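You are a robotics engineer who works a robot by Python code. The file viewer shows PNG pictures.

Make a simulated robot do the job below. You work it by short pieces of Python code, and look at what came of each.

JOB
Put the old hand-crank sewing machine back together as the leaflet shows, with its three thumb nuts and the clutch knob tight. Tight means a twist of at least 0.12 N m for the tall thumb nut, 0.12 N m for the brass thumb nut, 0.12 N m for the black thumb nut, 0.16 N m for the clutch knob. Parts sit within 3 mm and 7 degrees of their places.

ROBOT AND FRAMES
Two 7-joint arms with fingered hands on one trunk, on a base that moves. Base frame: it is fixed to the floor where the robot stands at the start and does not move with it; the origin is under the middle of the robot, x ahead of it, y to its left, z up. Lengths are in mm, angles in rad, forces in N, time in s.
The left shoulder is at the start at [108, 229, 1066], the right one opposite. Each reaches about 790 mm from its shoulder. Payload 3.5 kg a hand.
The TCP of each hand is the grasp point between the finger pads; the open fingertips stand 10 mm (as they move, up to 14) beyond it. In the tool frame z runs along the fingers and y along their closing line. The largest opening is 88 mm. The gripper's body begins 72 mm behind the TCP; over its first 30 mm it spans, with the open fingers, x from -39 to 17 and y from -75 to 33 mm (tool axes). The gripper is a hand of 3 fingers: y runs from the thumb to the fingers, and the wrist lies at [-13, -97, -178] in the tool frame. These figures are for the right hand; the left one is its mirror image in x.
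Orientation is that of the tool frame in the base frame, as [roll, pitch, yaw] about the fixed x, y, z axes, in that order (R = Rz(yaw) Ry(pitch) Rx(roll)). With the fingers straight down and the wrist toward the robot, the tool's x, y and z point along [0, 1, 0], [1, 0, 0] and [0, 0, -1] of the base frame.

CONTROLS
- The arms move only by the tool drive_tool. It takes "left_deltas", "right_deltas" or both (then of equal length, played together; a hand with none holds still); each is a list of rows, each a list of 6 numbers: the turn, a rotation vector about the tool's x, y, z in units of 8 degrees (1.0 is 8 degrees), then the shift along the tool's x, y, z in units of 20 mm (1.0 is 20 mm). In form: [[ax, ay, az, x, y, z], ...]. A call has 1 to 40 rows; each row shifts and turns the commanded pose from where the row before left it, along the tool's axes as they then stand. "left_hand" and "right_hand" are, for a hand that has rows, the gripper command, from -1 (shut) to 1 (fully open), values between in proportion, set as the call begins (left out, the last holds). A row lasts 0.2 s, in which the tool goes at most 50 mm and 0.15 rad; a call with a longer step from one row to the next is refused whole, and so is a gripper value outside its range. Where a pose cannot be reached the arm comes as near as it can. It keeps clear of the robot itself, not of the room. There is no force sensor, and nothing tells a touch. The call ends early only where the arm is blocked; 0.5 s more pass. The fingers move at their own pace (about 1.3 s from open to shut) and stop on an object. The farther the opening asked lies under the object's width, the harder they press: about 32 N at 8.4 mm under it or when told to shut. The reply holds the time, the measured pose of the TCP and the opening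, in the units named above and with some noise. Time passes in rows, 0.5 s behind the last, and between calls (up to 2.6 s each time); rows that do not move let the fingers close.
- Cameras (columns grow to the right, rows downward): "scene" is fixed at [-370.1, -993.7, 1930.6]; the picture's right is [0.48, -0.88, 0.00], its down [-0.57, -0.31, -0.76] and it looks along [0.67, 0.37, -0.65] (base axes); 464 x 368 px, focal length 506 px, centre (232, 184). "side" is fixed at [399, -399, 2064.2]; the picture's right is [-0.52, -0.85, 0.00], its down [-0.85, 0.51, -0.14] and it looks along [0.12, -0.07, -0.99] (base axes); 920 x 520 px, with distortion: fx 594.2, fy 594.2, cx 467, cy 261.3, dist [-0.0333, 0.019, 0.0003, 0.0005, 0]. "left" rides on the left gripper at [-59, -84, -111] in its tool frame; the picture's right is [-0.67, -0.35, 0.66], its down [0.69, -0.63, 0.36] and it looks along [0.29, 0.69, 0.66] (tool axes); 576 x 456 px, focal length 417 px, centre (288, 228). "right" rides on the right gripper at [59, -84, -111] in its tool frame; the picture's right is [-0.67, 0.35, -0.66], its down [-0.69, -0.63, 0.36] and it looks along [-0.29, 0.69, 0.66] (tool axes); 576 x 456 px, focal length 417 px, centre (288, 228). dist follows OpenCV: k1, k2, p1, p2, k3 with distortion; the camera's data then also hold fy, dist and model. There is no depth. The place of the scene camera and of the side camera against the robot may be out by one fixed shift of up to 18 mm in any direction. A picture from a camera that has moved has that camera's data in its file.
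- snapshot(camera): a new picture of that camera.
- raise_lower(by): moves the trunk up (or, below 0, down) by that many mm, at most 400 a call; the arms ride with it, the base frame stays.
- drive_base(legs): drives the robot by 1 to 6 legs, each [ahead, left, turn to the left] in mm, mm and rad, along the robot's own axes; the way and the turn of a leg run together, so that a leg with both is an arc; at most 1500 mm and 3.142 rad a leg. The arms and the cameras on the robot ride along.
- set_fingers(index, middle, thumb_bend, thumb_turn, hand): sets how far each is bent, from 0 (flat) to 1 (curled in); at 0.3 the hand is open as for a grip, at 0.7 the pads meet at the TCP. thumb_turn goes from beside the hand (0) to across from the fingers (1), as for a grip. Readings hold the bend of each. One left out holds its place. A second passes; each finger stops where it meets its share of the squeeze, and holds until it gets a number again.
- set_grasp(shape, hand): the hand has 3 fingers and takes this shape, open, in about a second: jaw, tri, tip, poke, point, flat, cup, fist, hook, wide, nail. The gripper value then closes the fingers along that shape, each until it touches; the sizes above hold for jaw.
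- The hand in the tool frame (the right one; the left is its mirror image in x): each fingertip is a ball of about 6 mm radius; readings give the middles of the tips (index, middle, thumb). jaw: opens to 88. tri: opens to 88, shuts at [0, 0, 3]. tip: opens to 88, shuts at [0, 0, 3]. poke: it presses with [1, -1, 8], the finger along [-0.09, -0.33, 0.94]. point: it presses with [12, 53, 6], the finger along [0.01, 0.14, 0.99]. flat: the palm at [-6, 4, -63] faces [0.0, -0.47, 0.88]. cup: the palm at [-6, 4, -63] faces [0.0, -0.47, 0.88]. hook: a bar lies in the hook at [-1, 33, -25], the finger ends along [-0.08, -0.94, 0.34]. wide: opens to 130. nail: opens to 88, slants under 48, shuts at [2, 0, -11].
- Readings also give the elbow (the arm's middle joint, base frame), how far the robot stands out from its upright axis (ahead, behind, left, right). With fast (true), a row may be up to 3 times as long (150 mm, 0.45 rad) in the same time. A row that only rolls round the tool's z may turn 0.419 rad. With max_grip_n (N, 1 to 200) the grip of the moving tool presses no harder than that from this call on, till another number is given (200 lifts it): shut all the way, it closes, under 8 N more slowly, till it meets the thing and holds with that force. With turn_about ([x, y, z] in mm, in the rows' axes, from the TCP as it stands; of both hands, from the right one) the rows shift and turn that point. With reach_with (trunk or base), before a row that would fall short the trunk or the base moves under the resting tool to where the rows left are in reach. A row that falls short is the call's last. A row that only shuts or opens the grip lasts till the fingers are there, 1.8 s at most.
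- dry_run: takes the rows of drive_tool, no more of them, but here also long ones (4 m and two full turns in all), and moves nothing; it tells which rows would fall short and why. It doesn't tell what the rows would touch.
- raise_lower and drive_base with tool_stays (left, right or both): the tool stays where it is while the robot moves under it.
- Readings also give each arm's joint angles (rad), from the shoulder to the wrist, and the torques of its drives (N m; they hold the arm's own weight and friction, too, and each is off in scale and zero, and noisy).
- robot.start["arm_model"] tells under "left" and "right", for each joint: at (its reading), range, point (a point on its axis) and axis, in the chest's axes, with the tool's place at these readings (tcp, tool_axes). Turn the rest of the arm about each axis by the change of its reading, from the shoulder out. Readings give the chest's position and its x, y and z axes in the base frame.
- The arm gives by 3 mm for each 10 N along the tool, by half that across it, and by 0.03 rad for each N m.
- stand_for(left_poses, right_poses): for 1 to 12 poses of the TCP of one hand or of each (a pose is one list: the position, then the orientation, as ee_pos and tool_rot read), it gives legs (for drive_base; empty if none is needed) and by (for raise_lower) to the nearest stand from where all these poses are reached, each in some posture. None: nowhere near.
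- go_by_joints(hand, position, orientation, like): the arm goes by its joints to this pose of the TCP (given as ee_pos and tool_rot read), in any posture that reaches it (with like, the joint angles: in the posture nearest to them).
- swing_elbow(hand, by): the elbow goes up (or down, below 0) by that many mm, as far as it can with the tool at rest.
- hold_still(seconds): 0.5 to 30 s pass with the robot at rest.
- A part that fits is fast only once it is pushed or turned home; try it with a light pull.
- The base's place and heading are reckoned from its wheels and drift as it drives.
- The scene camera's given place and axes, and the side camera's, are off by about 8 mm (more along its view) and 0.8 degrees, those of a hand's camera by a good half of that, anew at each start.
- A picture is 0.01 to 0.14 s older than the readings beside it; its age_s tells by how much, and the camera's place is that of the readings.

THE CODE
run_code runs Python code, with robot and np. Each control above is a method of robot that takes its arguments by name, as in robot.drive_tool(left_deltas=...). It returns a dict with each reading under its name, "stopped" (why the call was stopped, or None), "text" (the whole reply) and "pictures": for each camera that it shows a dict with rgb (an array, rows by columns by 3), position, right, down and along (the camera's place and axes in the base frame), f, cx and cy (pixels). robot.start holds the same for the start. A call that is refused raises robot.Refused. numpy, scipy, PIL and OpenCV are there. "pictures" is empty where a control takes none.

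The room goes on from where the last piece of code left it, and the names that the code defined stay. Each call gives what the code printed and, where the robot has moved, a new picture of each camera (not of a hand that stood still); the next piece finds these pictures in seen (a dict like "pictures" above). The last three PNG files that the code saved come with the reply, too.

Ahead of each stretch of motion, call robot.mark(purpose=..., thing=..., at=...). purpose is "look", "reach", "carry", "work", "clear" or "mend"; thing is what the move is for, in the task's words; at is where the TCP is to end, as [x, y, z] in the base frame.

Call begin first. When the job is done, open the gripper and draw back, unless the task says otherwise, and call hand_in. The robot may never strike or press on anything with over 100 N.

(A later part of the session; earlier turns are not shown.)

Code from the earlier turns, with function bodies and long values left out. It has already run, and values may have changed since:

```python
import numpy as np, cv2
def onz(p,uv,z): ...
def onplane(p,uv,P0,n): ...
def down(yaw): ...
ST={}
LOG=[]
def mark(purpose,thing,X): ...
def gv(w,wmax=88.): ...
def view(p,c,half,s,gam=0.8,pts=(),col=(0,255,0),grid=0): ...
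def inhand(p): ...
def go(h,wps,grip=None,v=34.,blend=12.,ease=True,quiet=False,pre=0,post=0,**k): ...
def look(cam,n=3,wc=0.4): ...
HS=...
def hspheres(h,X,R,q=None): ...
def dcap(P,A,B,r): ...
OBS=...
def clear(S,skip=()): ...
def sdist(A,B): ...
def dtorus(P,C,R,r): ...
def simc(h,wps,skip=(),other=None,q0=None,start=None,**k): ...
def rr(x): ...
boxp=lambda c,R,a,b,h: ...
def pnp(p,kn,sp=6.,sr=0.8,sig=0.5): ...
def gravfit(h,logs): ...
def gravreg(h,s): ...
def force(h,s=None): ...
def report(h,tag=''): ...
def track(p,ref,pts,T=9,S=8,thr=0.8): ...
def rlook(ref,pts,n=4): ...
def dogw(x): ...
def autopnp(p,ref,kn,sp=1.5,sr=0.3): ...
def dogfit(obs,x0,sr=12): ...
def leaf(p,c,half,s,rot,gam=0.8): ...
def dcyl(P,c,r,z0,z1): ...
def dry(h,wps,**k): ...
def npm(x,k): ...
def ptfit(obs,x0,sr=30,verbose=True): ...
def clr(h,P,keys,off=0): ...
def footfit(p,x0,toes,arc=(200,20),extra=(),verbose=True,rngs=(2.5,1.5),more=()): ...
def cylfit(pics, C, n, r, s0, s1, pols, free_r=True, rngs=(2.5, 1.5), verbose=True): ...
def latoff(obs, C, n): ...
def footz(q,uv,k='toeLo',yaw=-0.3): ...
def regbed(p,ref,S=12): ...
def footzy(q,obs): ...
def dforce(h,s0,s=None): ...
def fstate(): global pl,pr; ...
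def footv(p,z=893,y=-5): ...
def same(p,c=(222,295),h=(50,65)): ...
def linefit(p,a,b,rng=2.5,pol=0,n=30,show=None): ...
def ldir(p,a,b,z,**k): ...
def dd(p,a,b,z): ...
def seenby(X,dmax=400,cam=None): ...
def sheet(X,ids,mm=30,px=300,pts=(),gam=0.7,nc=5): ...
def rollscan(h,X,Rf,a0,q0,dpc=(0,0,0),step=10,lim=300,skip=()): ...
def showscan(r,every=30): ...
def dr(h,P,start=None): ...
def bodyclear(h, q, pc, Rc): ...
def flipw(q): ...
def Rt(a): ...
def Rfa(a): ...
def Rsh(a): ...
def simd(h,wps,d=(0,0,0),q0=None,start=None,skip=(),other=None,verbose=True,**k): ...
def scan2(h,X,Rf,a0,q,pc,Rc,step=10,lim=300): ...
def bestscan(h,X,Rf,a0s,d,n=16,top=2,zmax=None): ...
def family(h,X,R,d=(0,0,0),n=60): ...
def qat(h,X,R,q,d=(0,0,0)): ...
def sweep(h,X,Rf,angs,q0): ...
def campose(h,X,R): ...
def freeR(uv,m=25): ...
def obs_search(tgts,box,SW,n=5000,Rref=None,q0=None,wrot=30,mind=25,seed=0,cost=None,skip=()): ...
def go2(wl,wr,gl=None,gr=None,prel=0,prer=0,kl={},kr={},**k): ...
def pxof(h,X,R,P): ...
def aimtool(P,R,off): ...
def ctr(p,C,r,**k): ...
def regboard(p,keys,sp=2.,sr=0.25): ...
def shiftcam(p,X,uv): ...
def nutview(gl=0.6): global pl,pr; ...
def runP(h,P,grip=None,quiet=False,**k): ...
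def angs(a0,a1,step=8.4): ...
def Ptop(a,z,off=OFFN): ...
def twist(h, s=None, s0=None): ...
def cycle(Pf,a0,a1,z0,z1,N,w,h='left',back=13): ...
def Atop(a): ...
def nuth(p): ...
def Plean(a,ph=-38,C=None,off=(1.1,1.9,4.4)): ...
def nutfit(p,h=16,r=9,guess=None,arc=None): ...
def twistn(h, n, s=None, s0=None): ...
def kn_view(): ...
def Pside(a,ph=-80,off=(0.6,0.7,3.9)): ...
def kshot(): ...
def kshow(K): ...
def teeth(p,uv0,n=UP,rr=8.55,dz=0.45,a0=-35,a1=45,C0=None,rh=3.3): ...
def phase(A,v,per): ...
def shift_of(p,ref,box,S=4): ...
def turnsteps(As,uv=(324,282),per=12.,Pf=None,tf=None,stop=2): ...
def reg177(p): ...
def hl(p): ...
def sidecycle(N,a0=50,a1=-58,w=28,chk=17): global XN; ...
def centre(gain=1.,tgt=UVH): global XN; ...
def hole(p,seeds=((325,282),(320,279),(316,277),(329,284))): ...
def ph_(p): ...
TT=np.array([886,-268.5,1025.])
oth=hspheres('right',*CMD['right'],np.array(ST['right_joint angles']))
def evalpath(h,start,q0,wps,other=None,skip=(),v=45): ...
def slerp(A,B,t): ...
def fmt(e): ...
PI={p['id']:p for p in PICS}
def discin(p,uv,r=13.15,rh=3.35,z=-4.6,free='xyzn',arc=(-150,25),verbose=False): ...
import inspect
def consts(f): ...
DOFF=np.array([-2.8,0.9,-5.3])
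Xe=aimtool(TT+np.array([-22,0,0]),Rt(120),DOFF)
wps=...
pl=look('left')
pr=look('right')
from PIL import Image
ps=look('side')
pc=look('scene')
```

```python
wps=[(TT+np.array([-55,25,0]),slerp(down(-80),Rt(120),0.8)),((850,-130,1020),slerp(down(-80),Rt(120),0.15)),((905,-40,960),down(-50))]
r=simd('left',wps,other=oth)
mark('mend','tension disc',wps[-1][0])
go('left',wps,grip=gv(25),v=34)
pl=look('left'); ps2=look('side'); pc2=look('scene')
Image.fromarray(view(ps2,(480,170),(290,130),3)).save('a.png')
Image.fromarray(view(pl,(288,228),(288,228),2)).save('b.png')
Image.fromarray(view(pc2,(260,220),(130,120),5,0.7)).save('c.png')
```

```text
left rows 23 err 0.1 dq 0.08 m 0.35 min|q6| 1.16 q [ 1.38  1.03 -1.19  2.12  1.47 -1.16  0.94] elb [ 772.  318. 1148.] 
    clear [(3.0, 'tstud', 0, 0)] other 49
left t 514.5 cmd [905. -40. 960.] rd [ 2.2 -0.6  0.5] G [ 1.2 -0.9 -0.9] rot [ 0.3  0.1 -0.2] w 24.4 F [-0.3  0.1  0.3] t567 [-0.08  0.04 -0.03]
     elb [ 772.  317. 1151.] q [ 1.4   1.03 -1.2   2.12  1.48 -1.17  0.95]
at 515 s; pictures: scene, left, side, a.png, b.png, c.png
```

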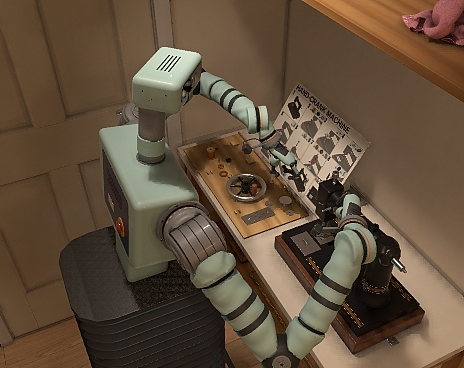

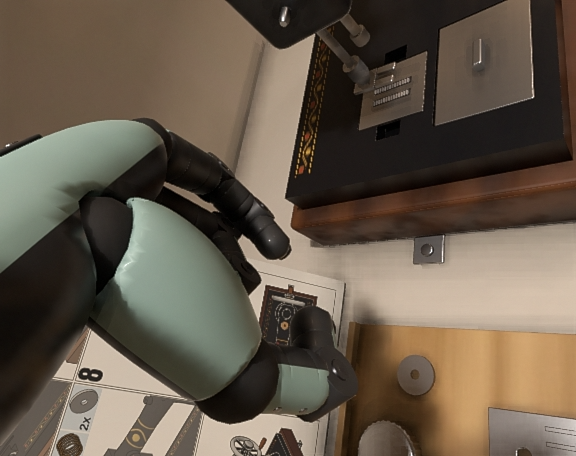

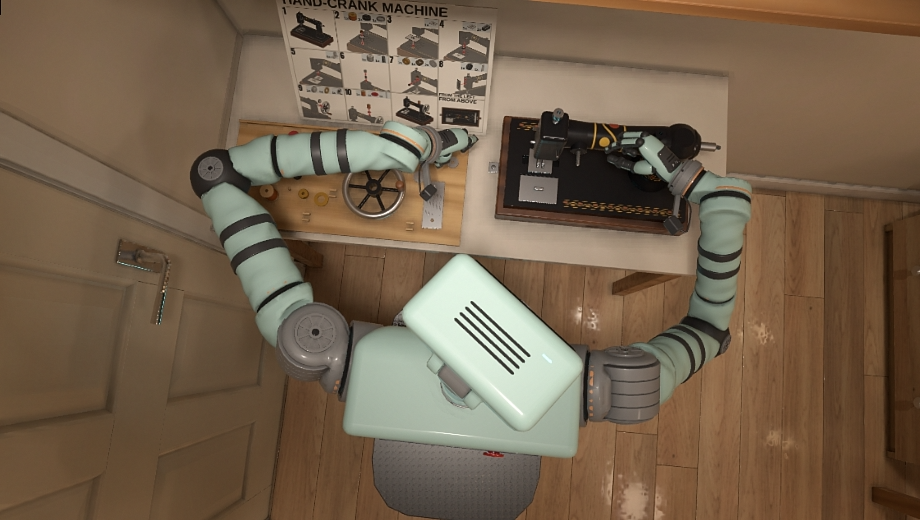

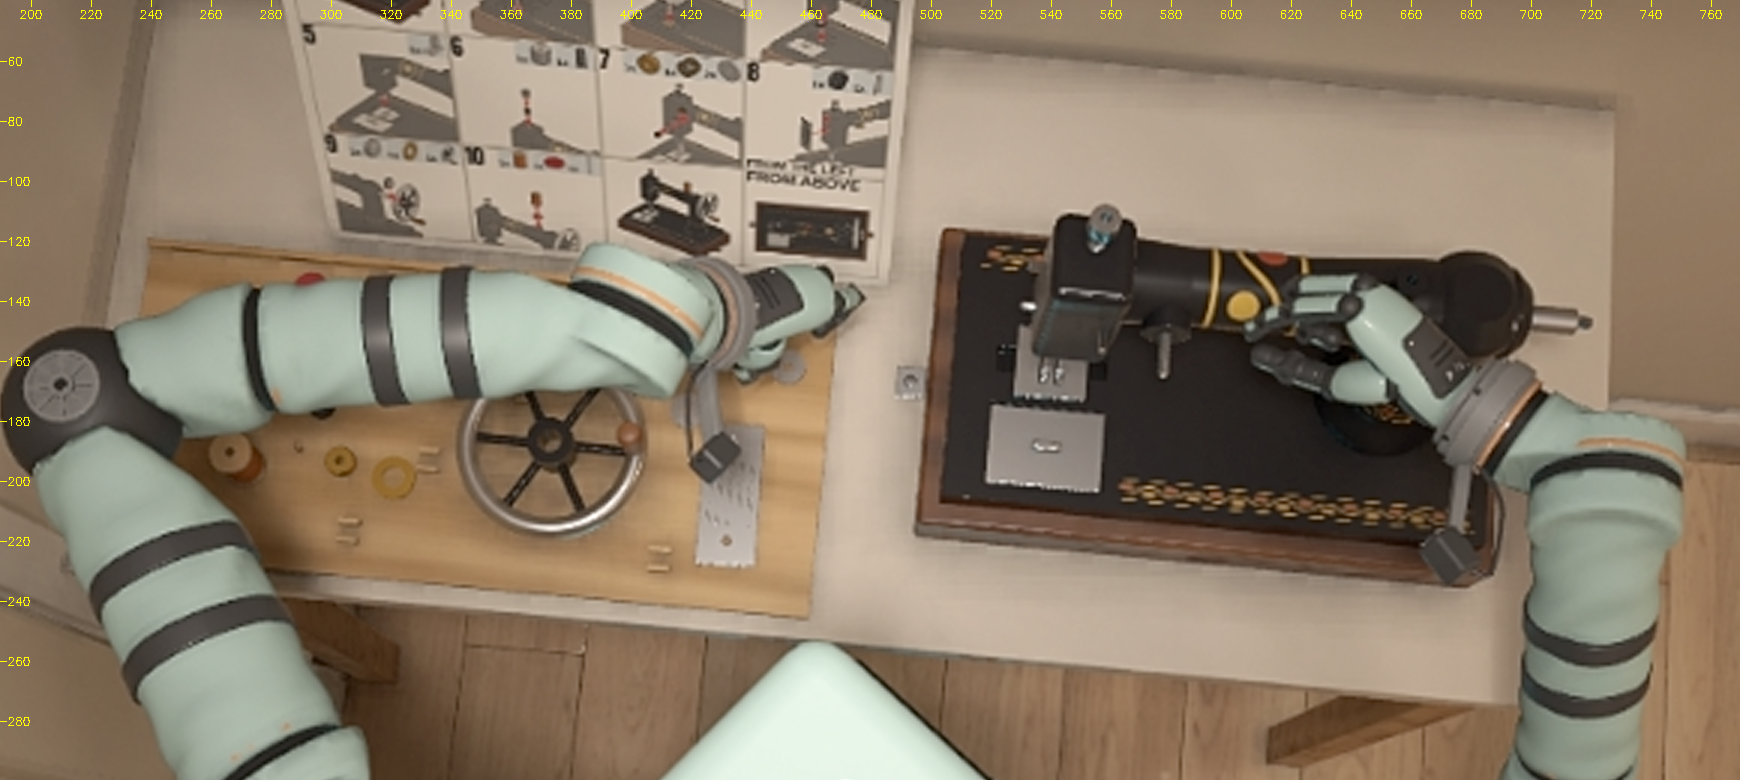

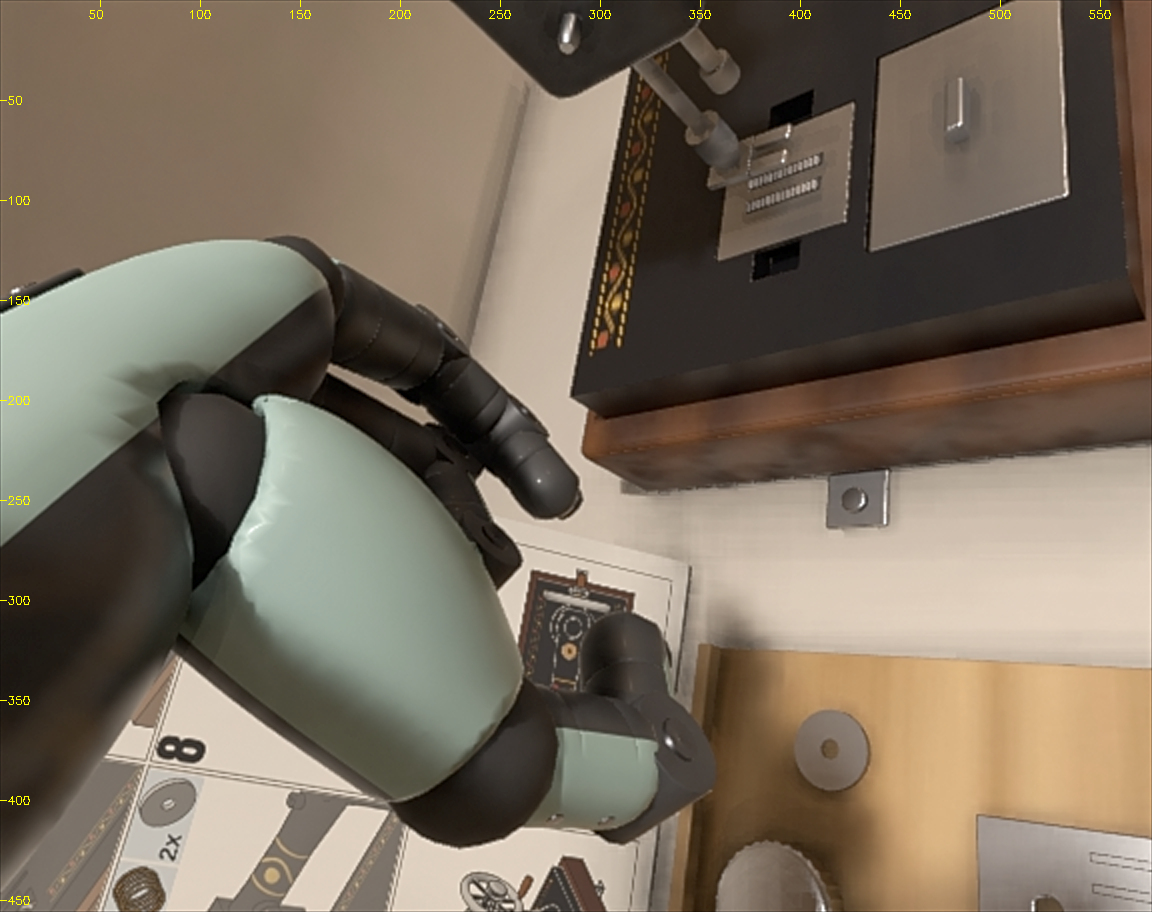

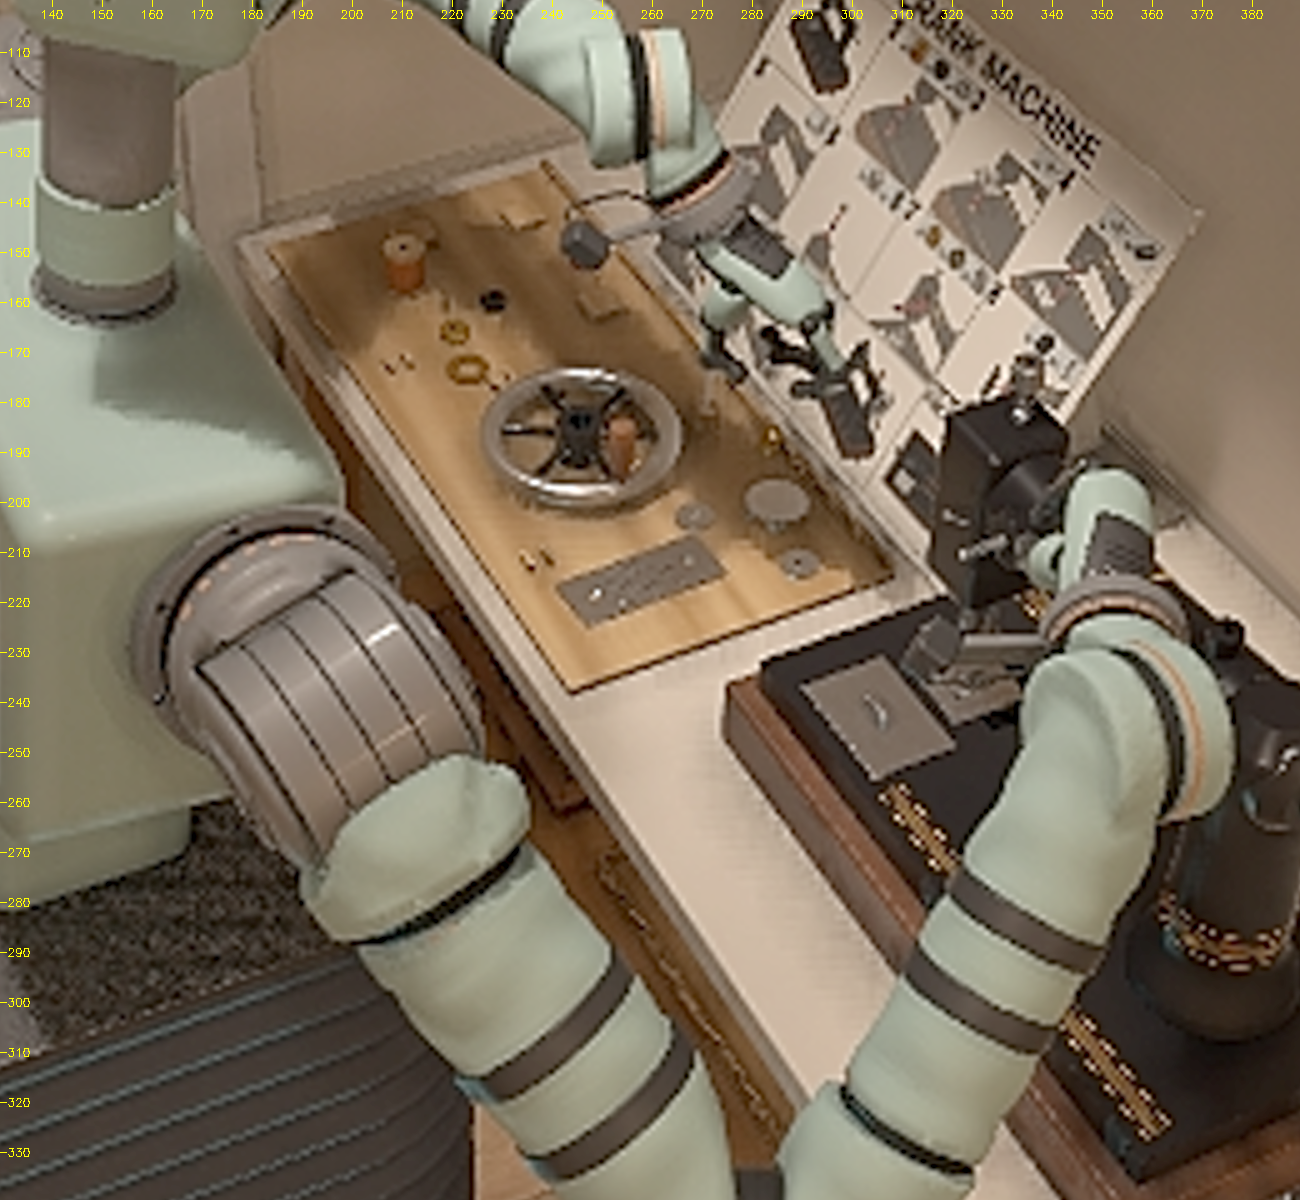

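```python
print(onz(pc2,(268.3,202.6),791), onz(pc2,(289.3,212.3),791))
for i in range(304,313):
    if i in PI:
        s=PI[i]['st']; print(i,PI[i]['cam'],s['clock'],s['left_width'],s['left_fingertips'],s['left_bend'])
ims=[view(PI[i],(300,285),(75,75),5,0.7) for i in (306,307,308,309)]
Image.fromarray(np.vstack([np.hstack(ims[:2]),np.hstack(ims[2:])])).save('a.png')
print(LOG[-30:] if isinstance(LOG,list) and isinstance(LOG[-1],str) else [(round(l['clock'],1),l['left_width'],l['left_fingertips']) for l in LOG[-14:]])
```

```text
[920.58  51.45 791.  ] [960.42 -18.92 791.  ]
304 left 493.2 25.5 [[-1.6, 18.0, -10.5], [7.0, -2.7, -39.3], [-2.1, -19.1, -11.8]] [0.7, 0.93, 0.5, 1.0]
305 right 493.2 25.5 [[-1.6, 18.0, -10.5], [7.0, -2.7, -39.3], [-2.1, -19.1, -11.8]] [0.7, 0.93, 0.5, 1.0]
306 left 494.5 25.5 [[-1.6, 18.0, -10.5], [7.0, -2.7, -39.3], [-2.1, -19.1, -11.8]] [0.7, 0.93, 0.5, 1.0]
307 left 496.7 21.3 [[-2.2, 15.8, -11.1], [7.0, -3.1, -43.9], [-1.0, -17.3, -12.0]] [0.71, 0.96, 0.5, 1.0]
308 left 497.2 21.0 [[-2.2, 15.8, -11.1], [7.0, -3.3, -47.4], [-1.8, -16.4, -12.1]] [0.71, 1.0, 0.5, 1.0]
309 left 498.8 18.8 [[-1.8, 16.0, -9.6], [7.3, -2.9, -45.9], [-2.1, -15.9, -11.0]] [0.71, 0.98, 0.5, 1.0]
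[(485.0, 9.8, [[0.1, 11.2, 3.5], [6.8, -2.4, -47.8], [-0.6, -10.7, 1.8]]), (485.8, 9.7, [[-0.8, 10.7, 2.8], [7.4, -2.6, -49.9], [-0.6, -10.7, 1.8]]), (486.5, 9.7, [[-0.6, 10.1, 1.6], [7.4, -2.6, -49.9], [-0.6, -10.7, 1.8]]), (487.4, 78.9, [[0.3, 46.3, 3.7], [7.5, -2.5, -42.1], [0.4, -44.6, 3.3]]), (493.2, 25.5, [[-1.6, 18.0, -10.5], [7.0, -2.7, -39.3], [-2.1, -19.1, -11.8]]), (494.5, 25.5, [[-1.6, 18.0, -10.5], [7.0, -2.7, -39.3], [-2.1, -19.1, -11.8]]), (495.0, 25.4, [[-1.6, 18.0, -10.5], [7.0, -2.7, -39.3], [-2.1, -19.1, -11.8]]), (495.6, 25.1, [[-1.6, 18.0, -10.5], [7.0, -2.7, -39.3], [-2.1, -19.1, -11.8]]), (496.7, 21.3, [[-2.2, 15.8, -11.1], [7.0, -3.1, -43.9], [-1.0, -17.3, -12.0]]), (497.2, 21.0, [[-2.2, 15.8, -11.1], [7.0, -3.3, -47.4], [-1.8, -16.4, -12.1]]), (498.8, 18.8, [[-1.8, 16.0, -9.6], [7.3, -2.9, -45.9], [-2.1, -15.9, -11.0]]), (500.7, 18.8, [[-1.8, 16.0, -9.6], [7.3, -2.9, -45.9], [-2.1, -15.9, -11.0]]), (508.8, 0.1, [[-6.4, 1.4, -11.6], [5.9, -2.6, -49.1], [-1.5, -5.3, -11.3]]), (514.5, 24.4, [[-1.9, 19.5, -9.6], [7.4, -2.5, -39.9], [-1.7, -17.9, -10.4]])]
at 515 s; pictures: a.png
```

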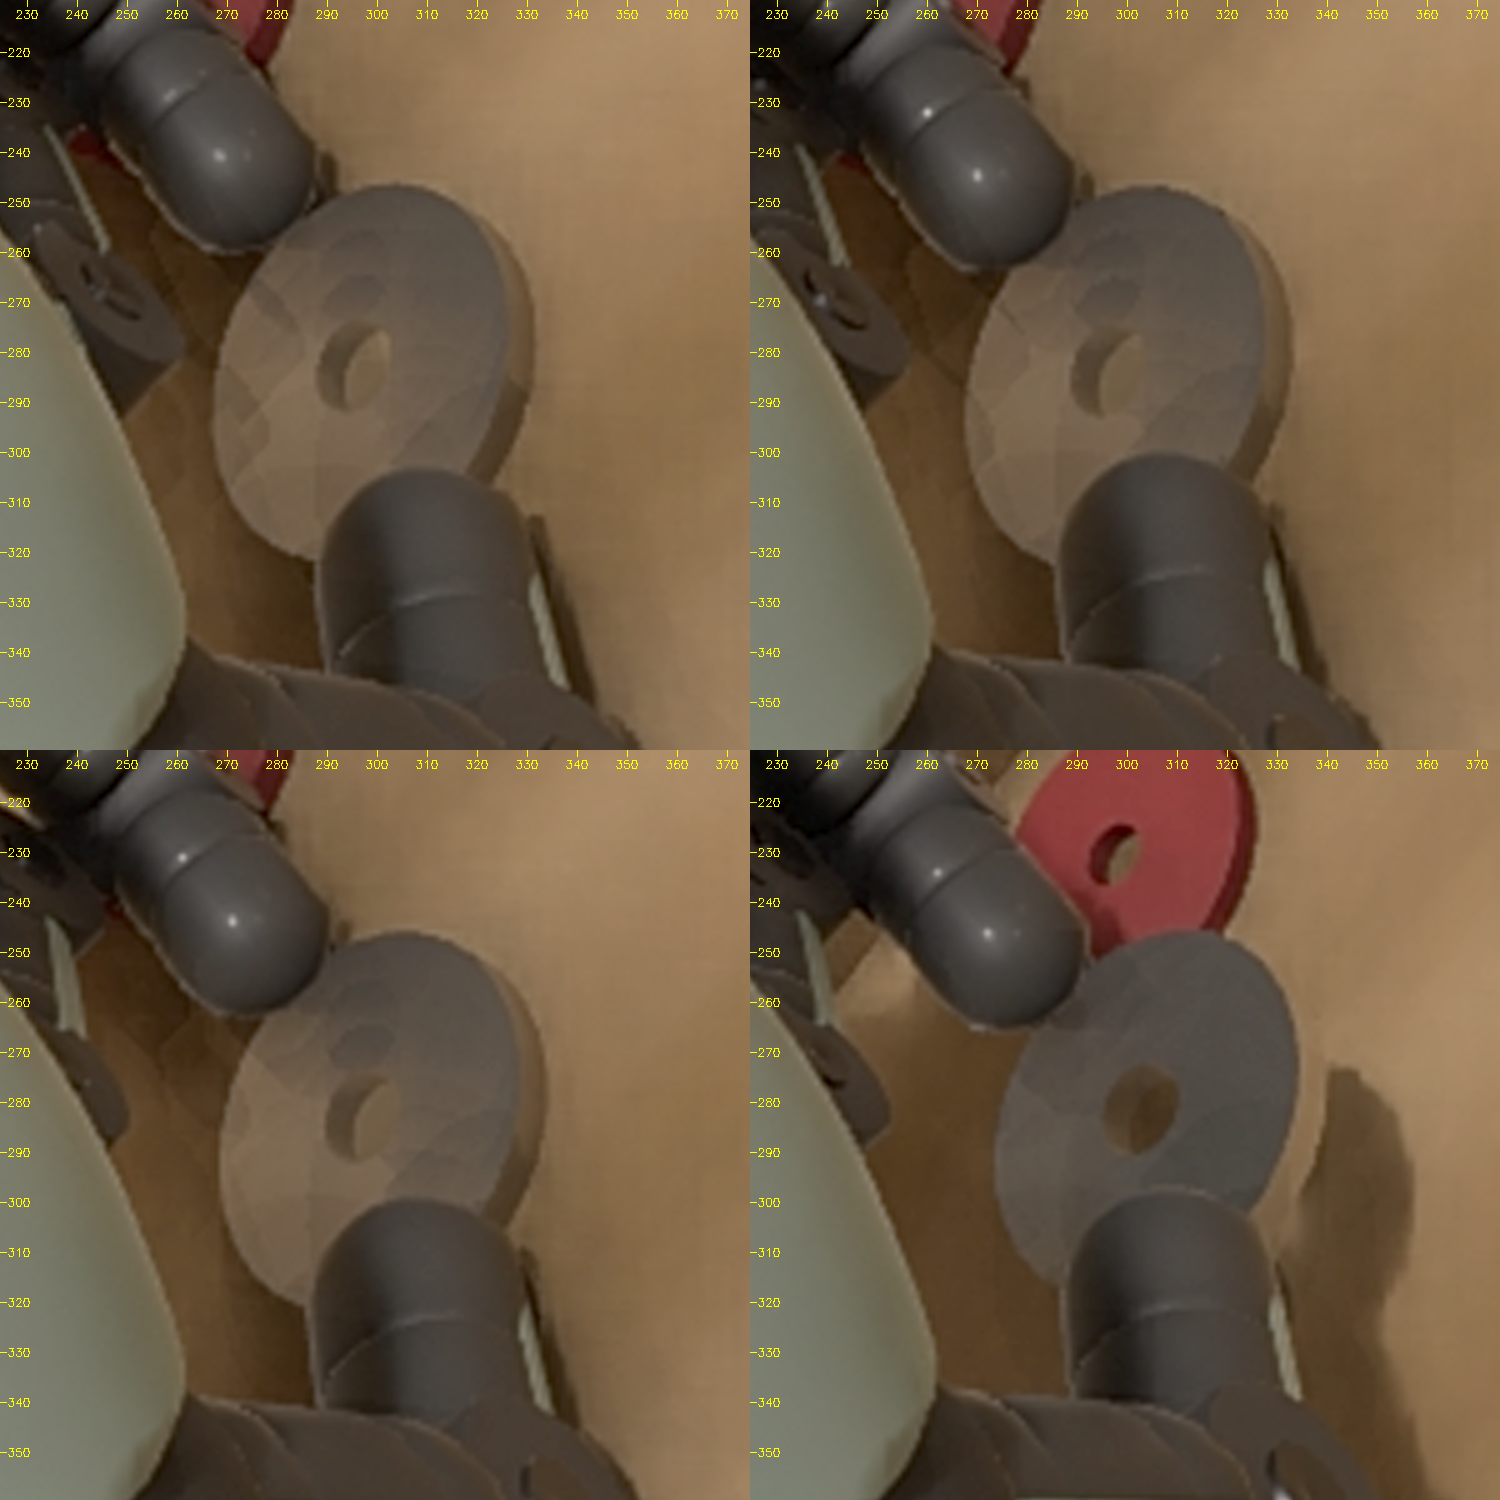

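```python
off=np.array([948.5,-29.3,791])-onz(ps2,(453.2,162.2),791); print('side off',off)
rests={}
for k,uv in dict(tw1=(409.3,226),tw2=(306,217),tw3=(332.5,193)).items():
    rests[k]=onz(ps2,uv,793)+off; print(k,rests[k],seenby(rests[k],dmax=330))
for k,uv in dict(b1=(318,145),b2=(262.5,143),b3=(250,178.5)).items():
    rests[k]=onz(ps,uv,795)+off; print(k,rests[k],seenby(rests[k],dmax=330))
```

```text
side off [-12.98  -3.43   0.  ]
tw1 [796.41  54.07 793.  ] [(106, [445, 14], 303)]
tw2 [798.56 282.03 793.  ] [(25, [368, 204], 196), (26, [352, 205], 192)]
tw3 [856.89 230.05 793.  ] [(25, [290, 152], 256), (26, [277, 153], 254), (71, [343, 70], 206), (72, [257, 55], 183), (73, [257, 55], 183), (74, [353, 46], 200), (176, [464, 361], 155), (178, [425, 351], 130)]
b1 [963.38 274.55 795.  ] [(4, [556, 303], 328), (5, [558, 302], 328), (25, [199, 257], 323), (26, [188, 259], 322), (71, [422, 320], 180), (72, [334, 341], 151), (73, [334, 341], 151), (74, [438, 307], 170), (165, [442, 127], 252), (167, [402, 75], 226), (169, [376, 41], 212), (176, [313, 178], 219), (178, [277, 155], 202), (304, [380, 129], 169), (306, [356, 100], 157), (307, [353, 98], 156), (308, [354, 97], 156), (309, [391, 136], 175), (310, [392, 178], 194)]
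b2 [958.56 399.44 795.  ] [(6, [426, 78], 246), (15, [474, 37], 228), (25, [186, 442], 311), (26, [173, 445], 311), (37, [384, 324], 188), (38, [324, 303], 156), (39, [355, 313], 172), (40, [355, 313], 172), (41, [309, 284], 145), (42, [340, 300], 157), (43, [366, 389], 248), (165, [277, 230], 292), (167, [230, 200], 269), (169, [200, 181], 258), (176, [169, 275], 291), (178, [130, 264], 279), (304, [202, 374], 192), (306, [167, 364], 181), (307, [163, 365], 180), (308, [163, 364], 180), (309, [217, 372], 197), (310, [238, 394], 217)]
b3 [875.04 416.35 795.  ] [(6, [411, 235], 215), (9, [373, 198], 175), (10, [326, 177], 160), (12, [325, 175], 159), (13, [324, 179], 157), (14, [324, 179], 158), (15, [424, 215], 203), (31, [394, 103], 208), (32, [377, 95], 203), (165, [268, 355], 266), (167, [213, 334], 239), (169, [175, 322], 226), (176, [142, 415], 277), (178, [95, 413], 264)]
at 515 s; pictures: none, as the robot has not moved
```

```python
ims=[view(PI[178],(425,351),(70,60),6,0.7),view(PI[176],(464,361),(70,60),6,0.7),view(PI[72],(257,55),(70,60),6,0.7),view(PI[26],(352,205),(70,60),6,0.7)]
Image.fromarray(np.vstack([np.hstack(ims[:2]),np.hstack(ims[2:])])).save('a.png')
ims=[view(PI[306],(356,100),(70,60),6,0.7),view(PI[310],(392,178),(70,60),6,0.7),view(PI[178],(277,155),(70,60),6,0.7),view(PI[74],(438,307),(70,60),6,0.7)]
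Image.fromarray(np.vstack([np.hstack(ims[:2]),np.hstack(ims[2:])])).save('b.png')
```

```text
Traceback (most recent call last):
  File "code314", line 3, in <module>
    ims=[view(PI[306],(356,100),(70,60),6,0.7),view(PI[310],(392,178),(70,60),6,0.7),view(PI[178],(277,155),(70,60),6,0.7),view(PI[74],(438,307),(70,60),6,0.7)]
                                                    ~~^^^^^
KeyError: 310
at 515 s; pictures: a.png
```

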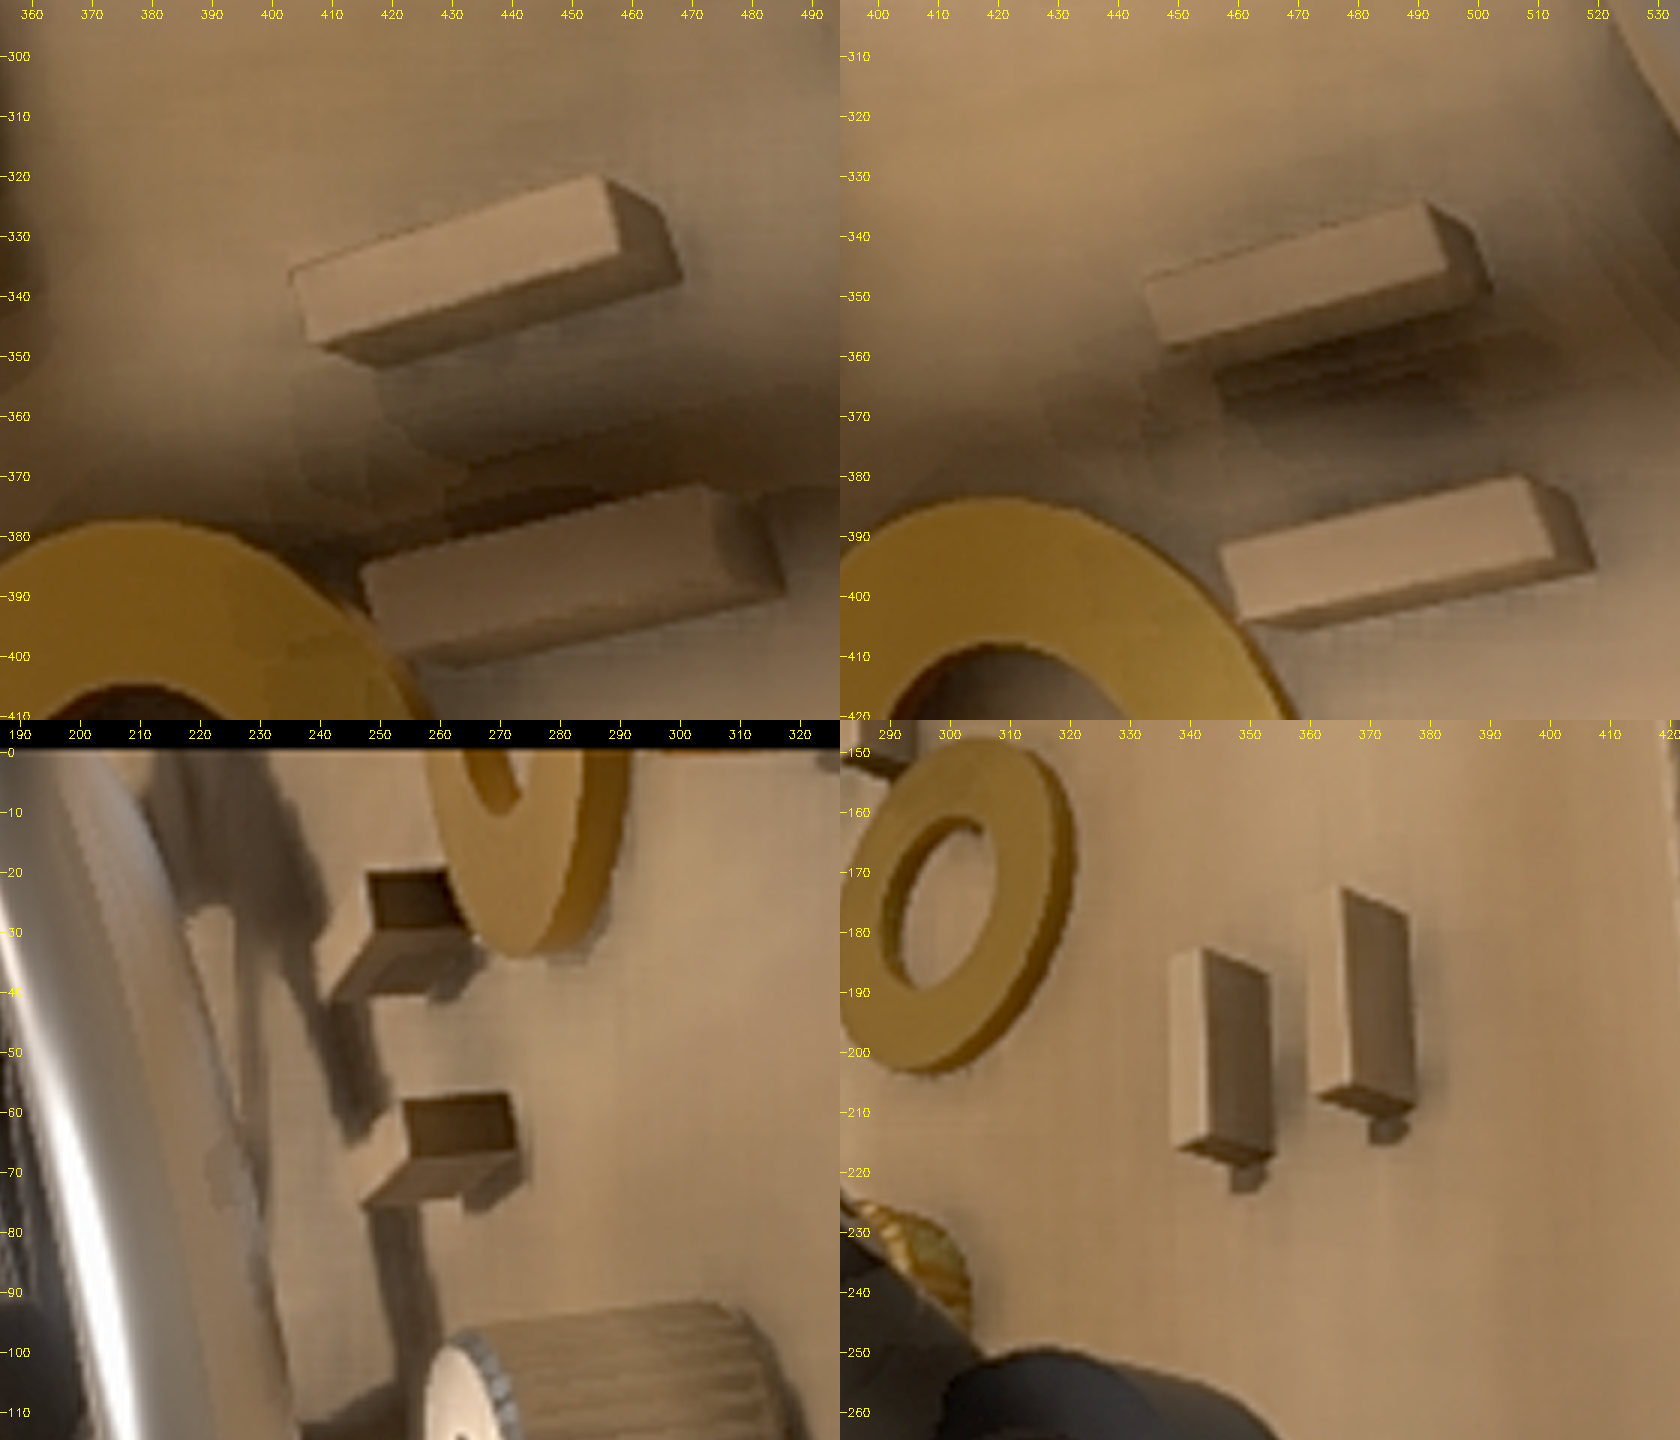

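```python
p=PI[178]
b=onz(p,(468.5,337.5),789.2); print('bottom corner',b)
for z in (793,794,795,796): print(z,onz(p,(458,332.5),z))
for uv in [(402.5,335.5),(455,319.5),(458,332.5),(406,348),(414.5,385),(472,371),(475,385.5),(418,400)]: print(onz(p,uv,795.2))
q=inhand(pl)
for nm,uv,x in [('thIP',(338,372),-9),('iDIP',(258,208),-10),('iPIP',(222,168),-13),('th ball',(312,325),-1),('i ball',(272,243),-1)]:
    print(nm,onplane(q,uv,np.array([x,0,0.]),np.array([1.,0,0])))
print([o[0] if isinstance(o,(tuple,list)) else o for o in OBS])
print(OBS if len(str(OBS))<4000 else str(OBS)[:4000])
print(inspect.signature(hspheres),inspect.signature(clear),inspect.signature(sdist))
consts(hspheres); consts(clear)
```

```text
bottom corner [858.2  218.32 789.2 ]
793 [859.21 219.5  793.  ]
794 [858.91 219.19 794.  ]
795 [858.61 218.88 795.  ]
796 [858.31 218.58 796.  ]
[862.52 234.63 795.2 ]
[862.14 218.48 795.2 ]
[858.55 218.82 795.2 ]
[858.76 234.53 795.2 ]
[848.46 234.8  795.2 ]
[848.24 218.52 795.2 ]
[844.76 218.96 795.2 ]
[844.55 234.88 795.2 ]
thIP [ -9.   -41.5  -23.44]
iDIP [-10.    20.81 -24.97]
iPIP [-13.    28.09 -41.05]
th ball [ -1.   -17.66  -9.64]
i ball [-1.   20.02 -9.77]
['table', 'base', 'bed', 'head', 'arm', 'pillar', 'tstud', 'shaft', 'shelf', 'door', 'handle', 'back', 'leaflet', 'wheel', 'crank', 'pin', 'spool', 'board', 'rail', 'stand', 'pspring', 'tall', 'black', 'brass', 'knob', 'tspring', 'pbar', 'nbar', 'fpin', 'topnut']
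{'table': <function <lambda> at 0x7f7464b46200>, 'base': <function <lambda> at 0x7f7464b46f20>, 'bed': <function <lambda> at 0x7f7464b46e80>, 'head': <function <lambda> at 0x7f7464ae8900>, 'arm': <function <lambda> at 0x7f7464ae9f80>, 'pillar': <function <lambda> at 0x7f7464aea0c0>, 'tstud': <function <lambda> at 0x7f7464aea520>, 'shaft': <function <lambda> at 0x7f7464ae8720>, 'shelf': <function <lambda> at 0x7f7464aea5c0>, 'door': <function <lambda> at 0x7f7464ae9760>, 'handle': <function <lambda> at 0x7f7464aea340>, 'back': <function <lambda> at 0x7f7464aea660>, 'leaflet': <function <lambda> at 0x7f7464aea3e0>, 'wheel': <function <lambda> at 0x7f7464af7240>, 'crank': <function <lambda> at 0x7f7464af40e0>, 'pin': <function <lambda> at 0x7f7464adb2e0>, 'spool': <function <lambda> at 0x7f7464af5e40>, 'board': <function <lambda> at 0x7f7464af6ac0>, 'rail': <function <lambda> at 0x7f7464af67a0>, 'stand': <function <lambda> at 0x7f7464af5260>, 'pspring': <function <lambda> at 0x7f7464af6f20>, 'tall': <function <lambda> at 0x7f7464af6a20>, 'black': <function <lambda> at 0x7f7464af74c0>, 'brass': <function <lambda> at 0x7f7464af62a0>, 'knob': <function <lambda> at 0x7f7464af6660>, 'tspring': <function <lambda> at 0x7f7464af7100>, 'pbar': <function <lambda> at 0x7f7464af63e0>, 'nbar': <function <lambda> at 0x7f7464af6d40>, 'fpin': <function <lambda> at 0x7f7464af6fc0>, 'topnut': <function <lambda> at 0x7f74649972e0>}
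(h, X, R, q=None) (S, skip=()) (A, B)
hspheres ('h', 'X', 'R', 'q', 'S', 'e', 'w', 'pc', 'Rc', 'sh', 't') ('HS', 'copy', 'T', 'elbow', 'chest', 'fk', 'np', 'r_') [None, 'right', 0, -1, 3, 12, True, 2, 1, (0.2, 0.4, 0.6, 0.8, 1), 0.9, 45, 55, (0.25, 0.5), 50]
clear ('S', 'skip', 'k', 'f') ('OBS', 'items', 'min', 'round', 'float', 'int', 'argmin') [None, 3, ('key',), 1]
at 515 s; pictures: none, as the robot has not moved
```

```python
print(HS)
for k in ('pspring','tall'): OBS.pop(k,None)
def boxsd(lo,hi):
    lo=np.array(lo,float);hi=np.array(hi,float)
    return lambda P:(lambda d:np.linalg.norm(np.maximum(d,0),axis=1)+np.minimum(d.max(1),0))(np.maximum(lo-P,P-hi))
tst=np.array([[869,77,870.]]); print(OBS['crank'](tst))
OBS['fplate']=boxsd((795,-17,789),(899,25,799))
NS=np.array([[-1,19.5,-9.5,6],[-2,27,-21,8.5],[-3,32,-31,8],[-4,36,-42,9.5],[-5,33,-60,10],[-6,30,-80,13],[-1,-18,-10,6],[-1,-27,-16,7],[-1,-37,-22,9.5],[0,-40,-38,10],[0,-40,-52,12],[0,-35,-80,19],[7,-2.5,-40,6],[8,12,-30,8],[9,33,-40,9],[10,30,-65,11],[-59,-84,-111,22]],float)
def nclear(X,R,S=NS,skip=('board','table')):
    P=np.array(X)+S[:,:3]@R.T
    return sorted([(round(float((f(P)-S[:,3]).min()),1),k,int((f(P)-S[:,3]).argmin())) for k,f in OBS.items() if k not in skip])[:3]
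D1p=np.array([908.7,41.1,784]); TW1=np.array([795,54.5,795.2])
for y in range(-90,61,10):
    print(y,nclear(D1p,down(y)),'|',nclear(TW1+[0,0,-5],down(y))[:2])
```

```text
[[   0.   14.    0.    9.]
 [   0.  -14.    0.    9.]
 [   2.   26.  -22.   11.]
 [   0.  -25.  -22.   11.]
 [   4.   30.  -48.   15.]
 [   7.    5.  -40.   14.]
 [   0.  -38.  -48.   16.]
 [   3.   10.  -76.   25.]
 [   3.  -15.  -92.   28.]
 [  -5.  -45.  -72.   21.]
 [   5.  -40. -110.   32.]
 [  13.  -65. -135.   43.]
 [  13.  -97. -178.   50.]
 [ -63.  -94. -120.   18.]
 [ -35.  -80. -130.   14.]]
[14.]
-90 [(-8.0, 'wheel', 9), (1.3, 'fplate', 1), (13.7, 'crank', 11)] | [(4.1, 'fplate', 0), (9.2, 'wheel', 9)]
-80 [(-10.4, 'wheel', 8), (5.3, 'fplate', 1), (7.9, 'crank', 11)] | [(4.0, 'fplate', 1), (15.2, 'wheel', 9)]
-70 [(-11.5, 'wheel', 8), (2.4, 'crank', 11), (9.4, 'fplate', 0)] | [(4.2, 'fplate', 1), (21.7, 'wheel', 9)]
-60 [(-10.9, 'wheel', 8), (-2.1, 'crank', 11), (11.8, 'knob', 14)] | [(4.7, 'fplate', 1), (28.5, 'wheel', 9)]
-50 [(-8.6, 'wheel', 8), (-5.1, 'crank', 10), (8.1, 'knob', 1)] | [(5.8, 'fplate', 1), (28.8, 'wheel', 13)]
-40 [(-7.3, 'wheel', 9), (-6.4, 'crank', 10), (4.4, 'knob', 1)] | [(7.7, 'fplate', 1), (26.5, 'wheel', 13)]
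-30 [(-4.0, 'crank', 11), (-2.6, 'wheel', 9), (1.6, 'knob', 1)] | [(10.3, 'fplate', 1), (23.8, 'wheel', 14)]
-20 [(-0.3, 'crank', 11), (0.1, 'knob', 1), (3.4, 'wheel', 9)] | [(13.6, 'fplate', 1), (18.4, 'wheel', 14)]
-10 [(0.2, 'knob', 1), (4.7, 'crank', 11), (10.1, 'wheel', 9)] | [(13.5, 'wheel', 14), (17.4, 'fplate', 1)]
0 [(1.9, 'knob', 1), (7.1, 'fplate', 8), (10.3, 'crank', 11)] | [(9.5, 'wheel', 14), (21.6, 'fplate', 1)]
10 [(1.7, 'fplate', 8), (4.8, 'knob', 1), (16.2, 'crank', 11)] | [(6.5, 'wheel', 14), (24.9, 'fplate', 6)]
20 [(-2.1, 'fplate', 8), (8.6, 'knob', 1), (20.4, 'wheel', 13)] | [(4.8, 'wheel', 14), (21.9, 'fplate', 6)]
30 [(-5.0, 'fplate', 7), (13.0, 'knob', 1), (18.2, 'wheel', 13)] | [(4.1, 'wheel', 14), (18.8, 'fplate', 6)]
40 [(-6.0, 'fplate', 7), (12.9, 'wheel', 14), (17.6, 'knob', 1)] | [(3.4, 'wheel', 2), (15.7, 'fplate', 6)]
50 [(-6.0, 'fplate', 7), (7.4, 'wheel', 14), (22.4, 'knob', 1)] | [(2.3, 'wheel', 2), (12.6, 'fplate', 6)]
60 [(-6.0, 'fplate', 7), (2.5, 'wheel', 14), (27.0, 'knob', 1)] | [(2.6, 'wheel', 2), (8.6, 'fplate', 7)]
at 515 s; pictures: none, as the robot has not moved
```

```python
wps=[((908,30,900),down(0)),((909,41,828),down(4))]
r=simd('left',wps,other=oth)
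mark('mend','tension disc',(909,41,783))
go('left',wps,v=30)
pl=look('left')
Image.fromarray(view(pl,(330,228),(246,228),3,0.7,pts=[[908.7,41.1,791.7]])).save('a.png')
```

```text
left rows 13 err 0.2 dq 0.14 m 0.27 min|q6| 1.17 q [ 1.16  0.96 -1.4   2.13  0.99 -1.65  2.18] elb [ 758.  320. 1079.] 
    clear [(20.6, 'crank', 6, 12)] other 236
left t 518.0 cmd [909.  41. 828.] rd [ 1.3 -0.4 -0.3] G [ 1.9 -1.1 -1.7] rot [-0.   0.4 -0.1] w 24.4 F [-0.5 -0.   0.3] t567 [-0.15  0.05  0.  ]
     elb [ 755.  321. 1076.] q [ 1.15  0.96 -1.38  2.14  1.   -1.66  2.17]
at 518 s; pictures: scene, left, side, a.png
```

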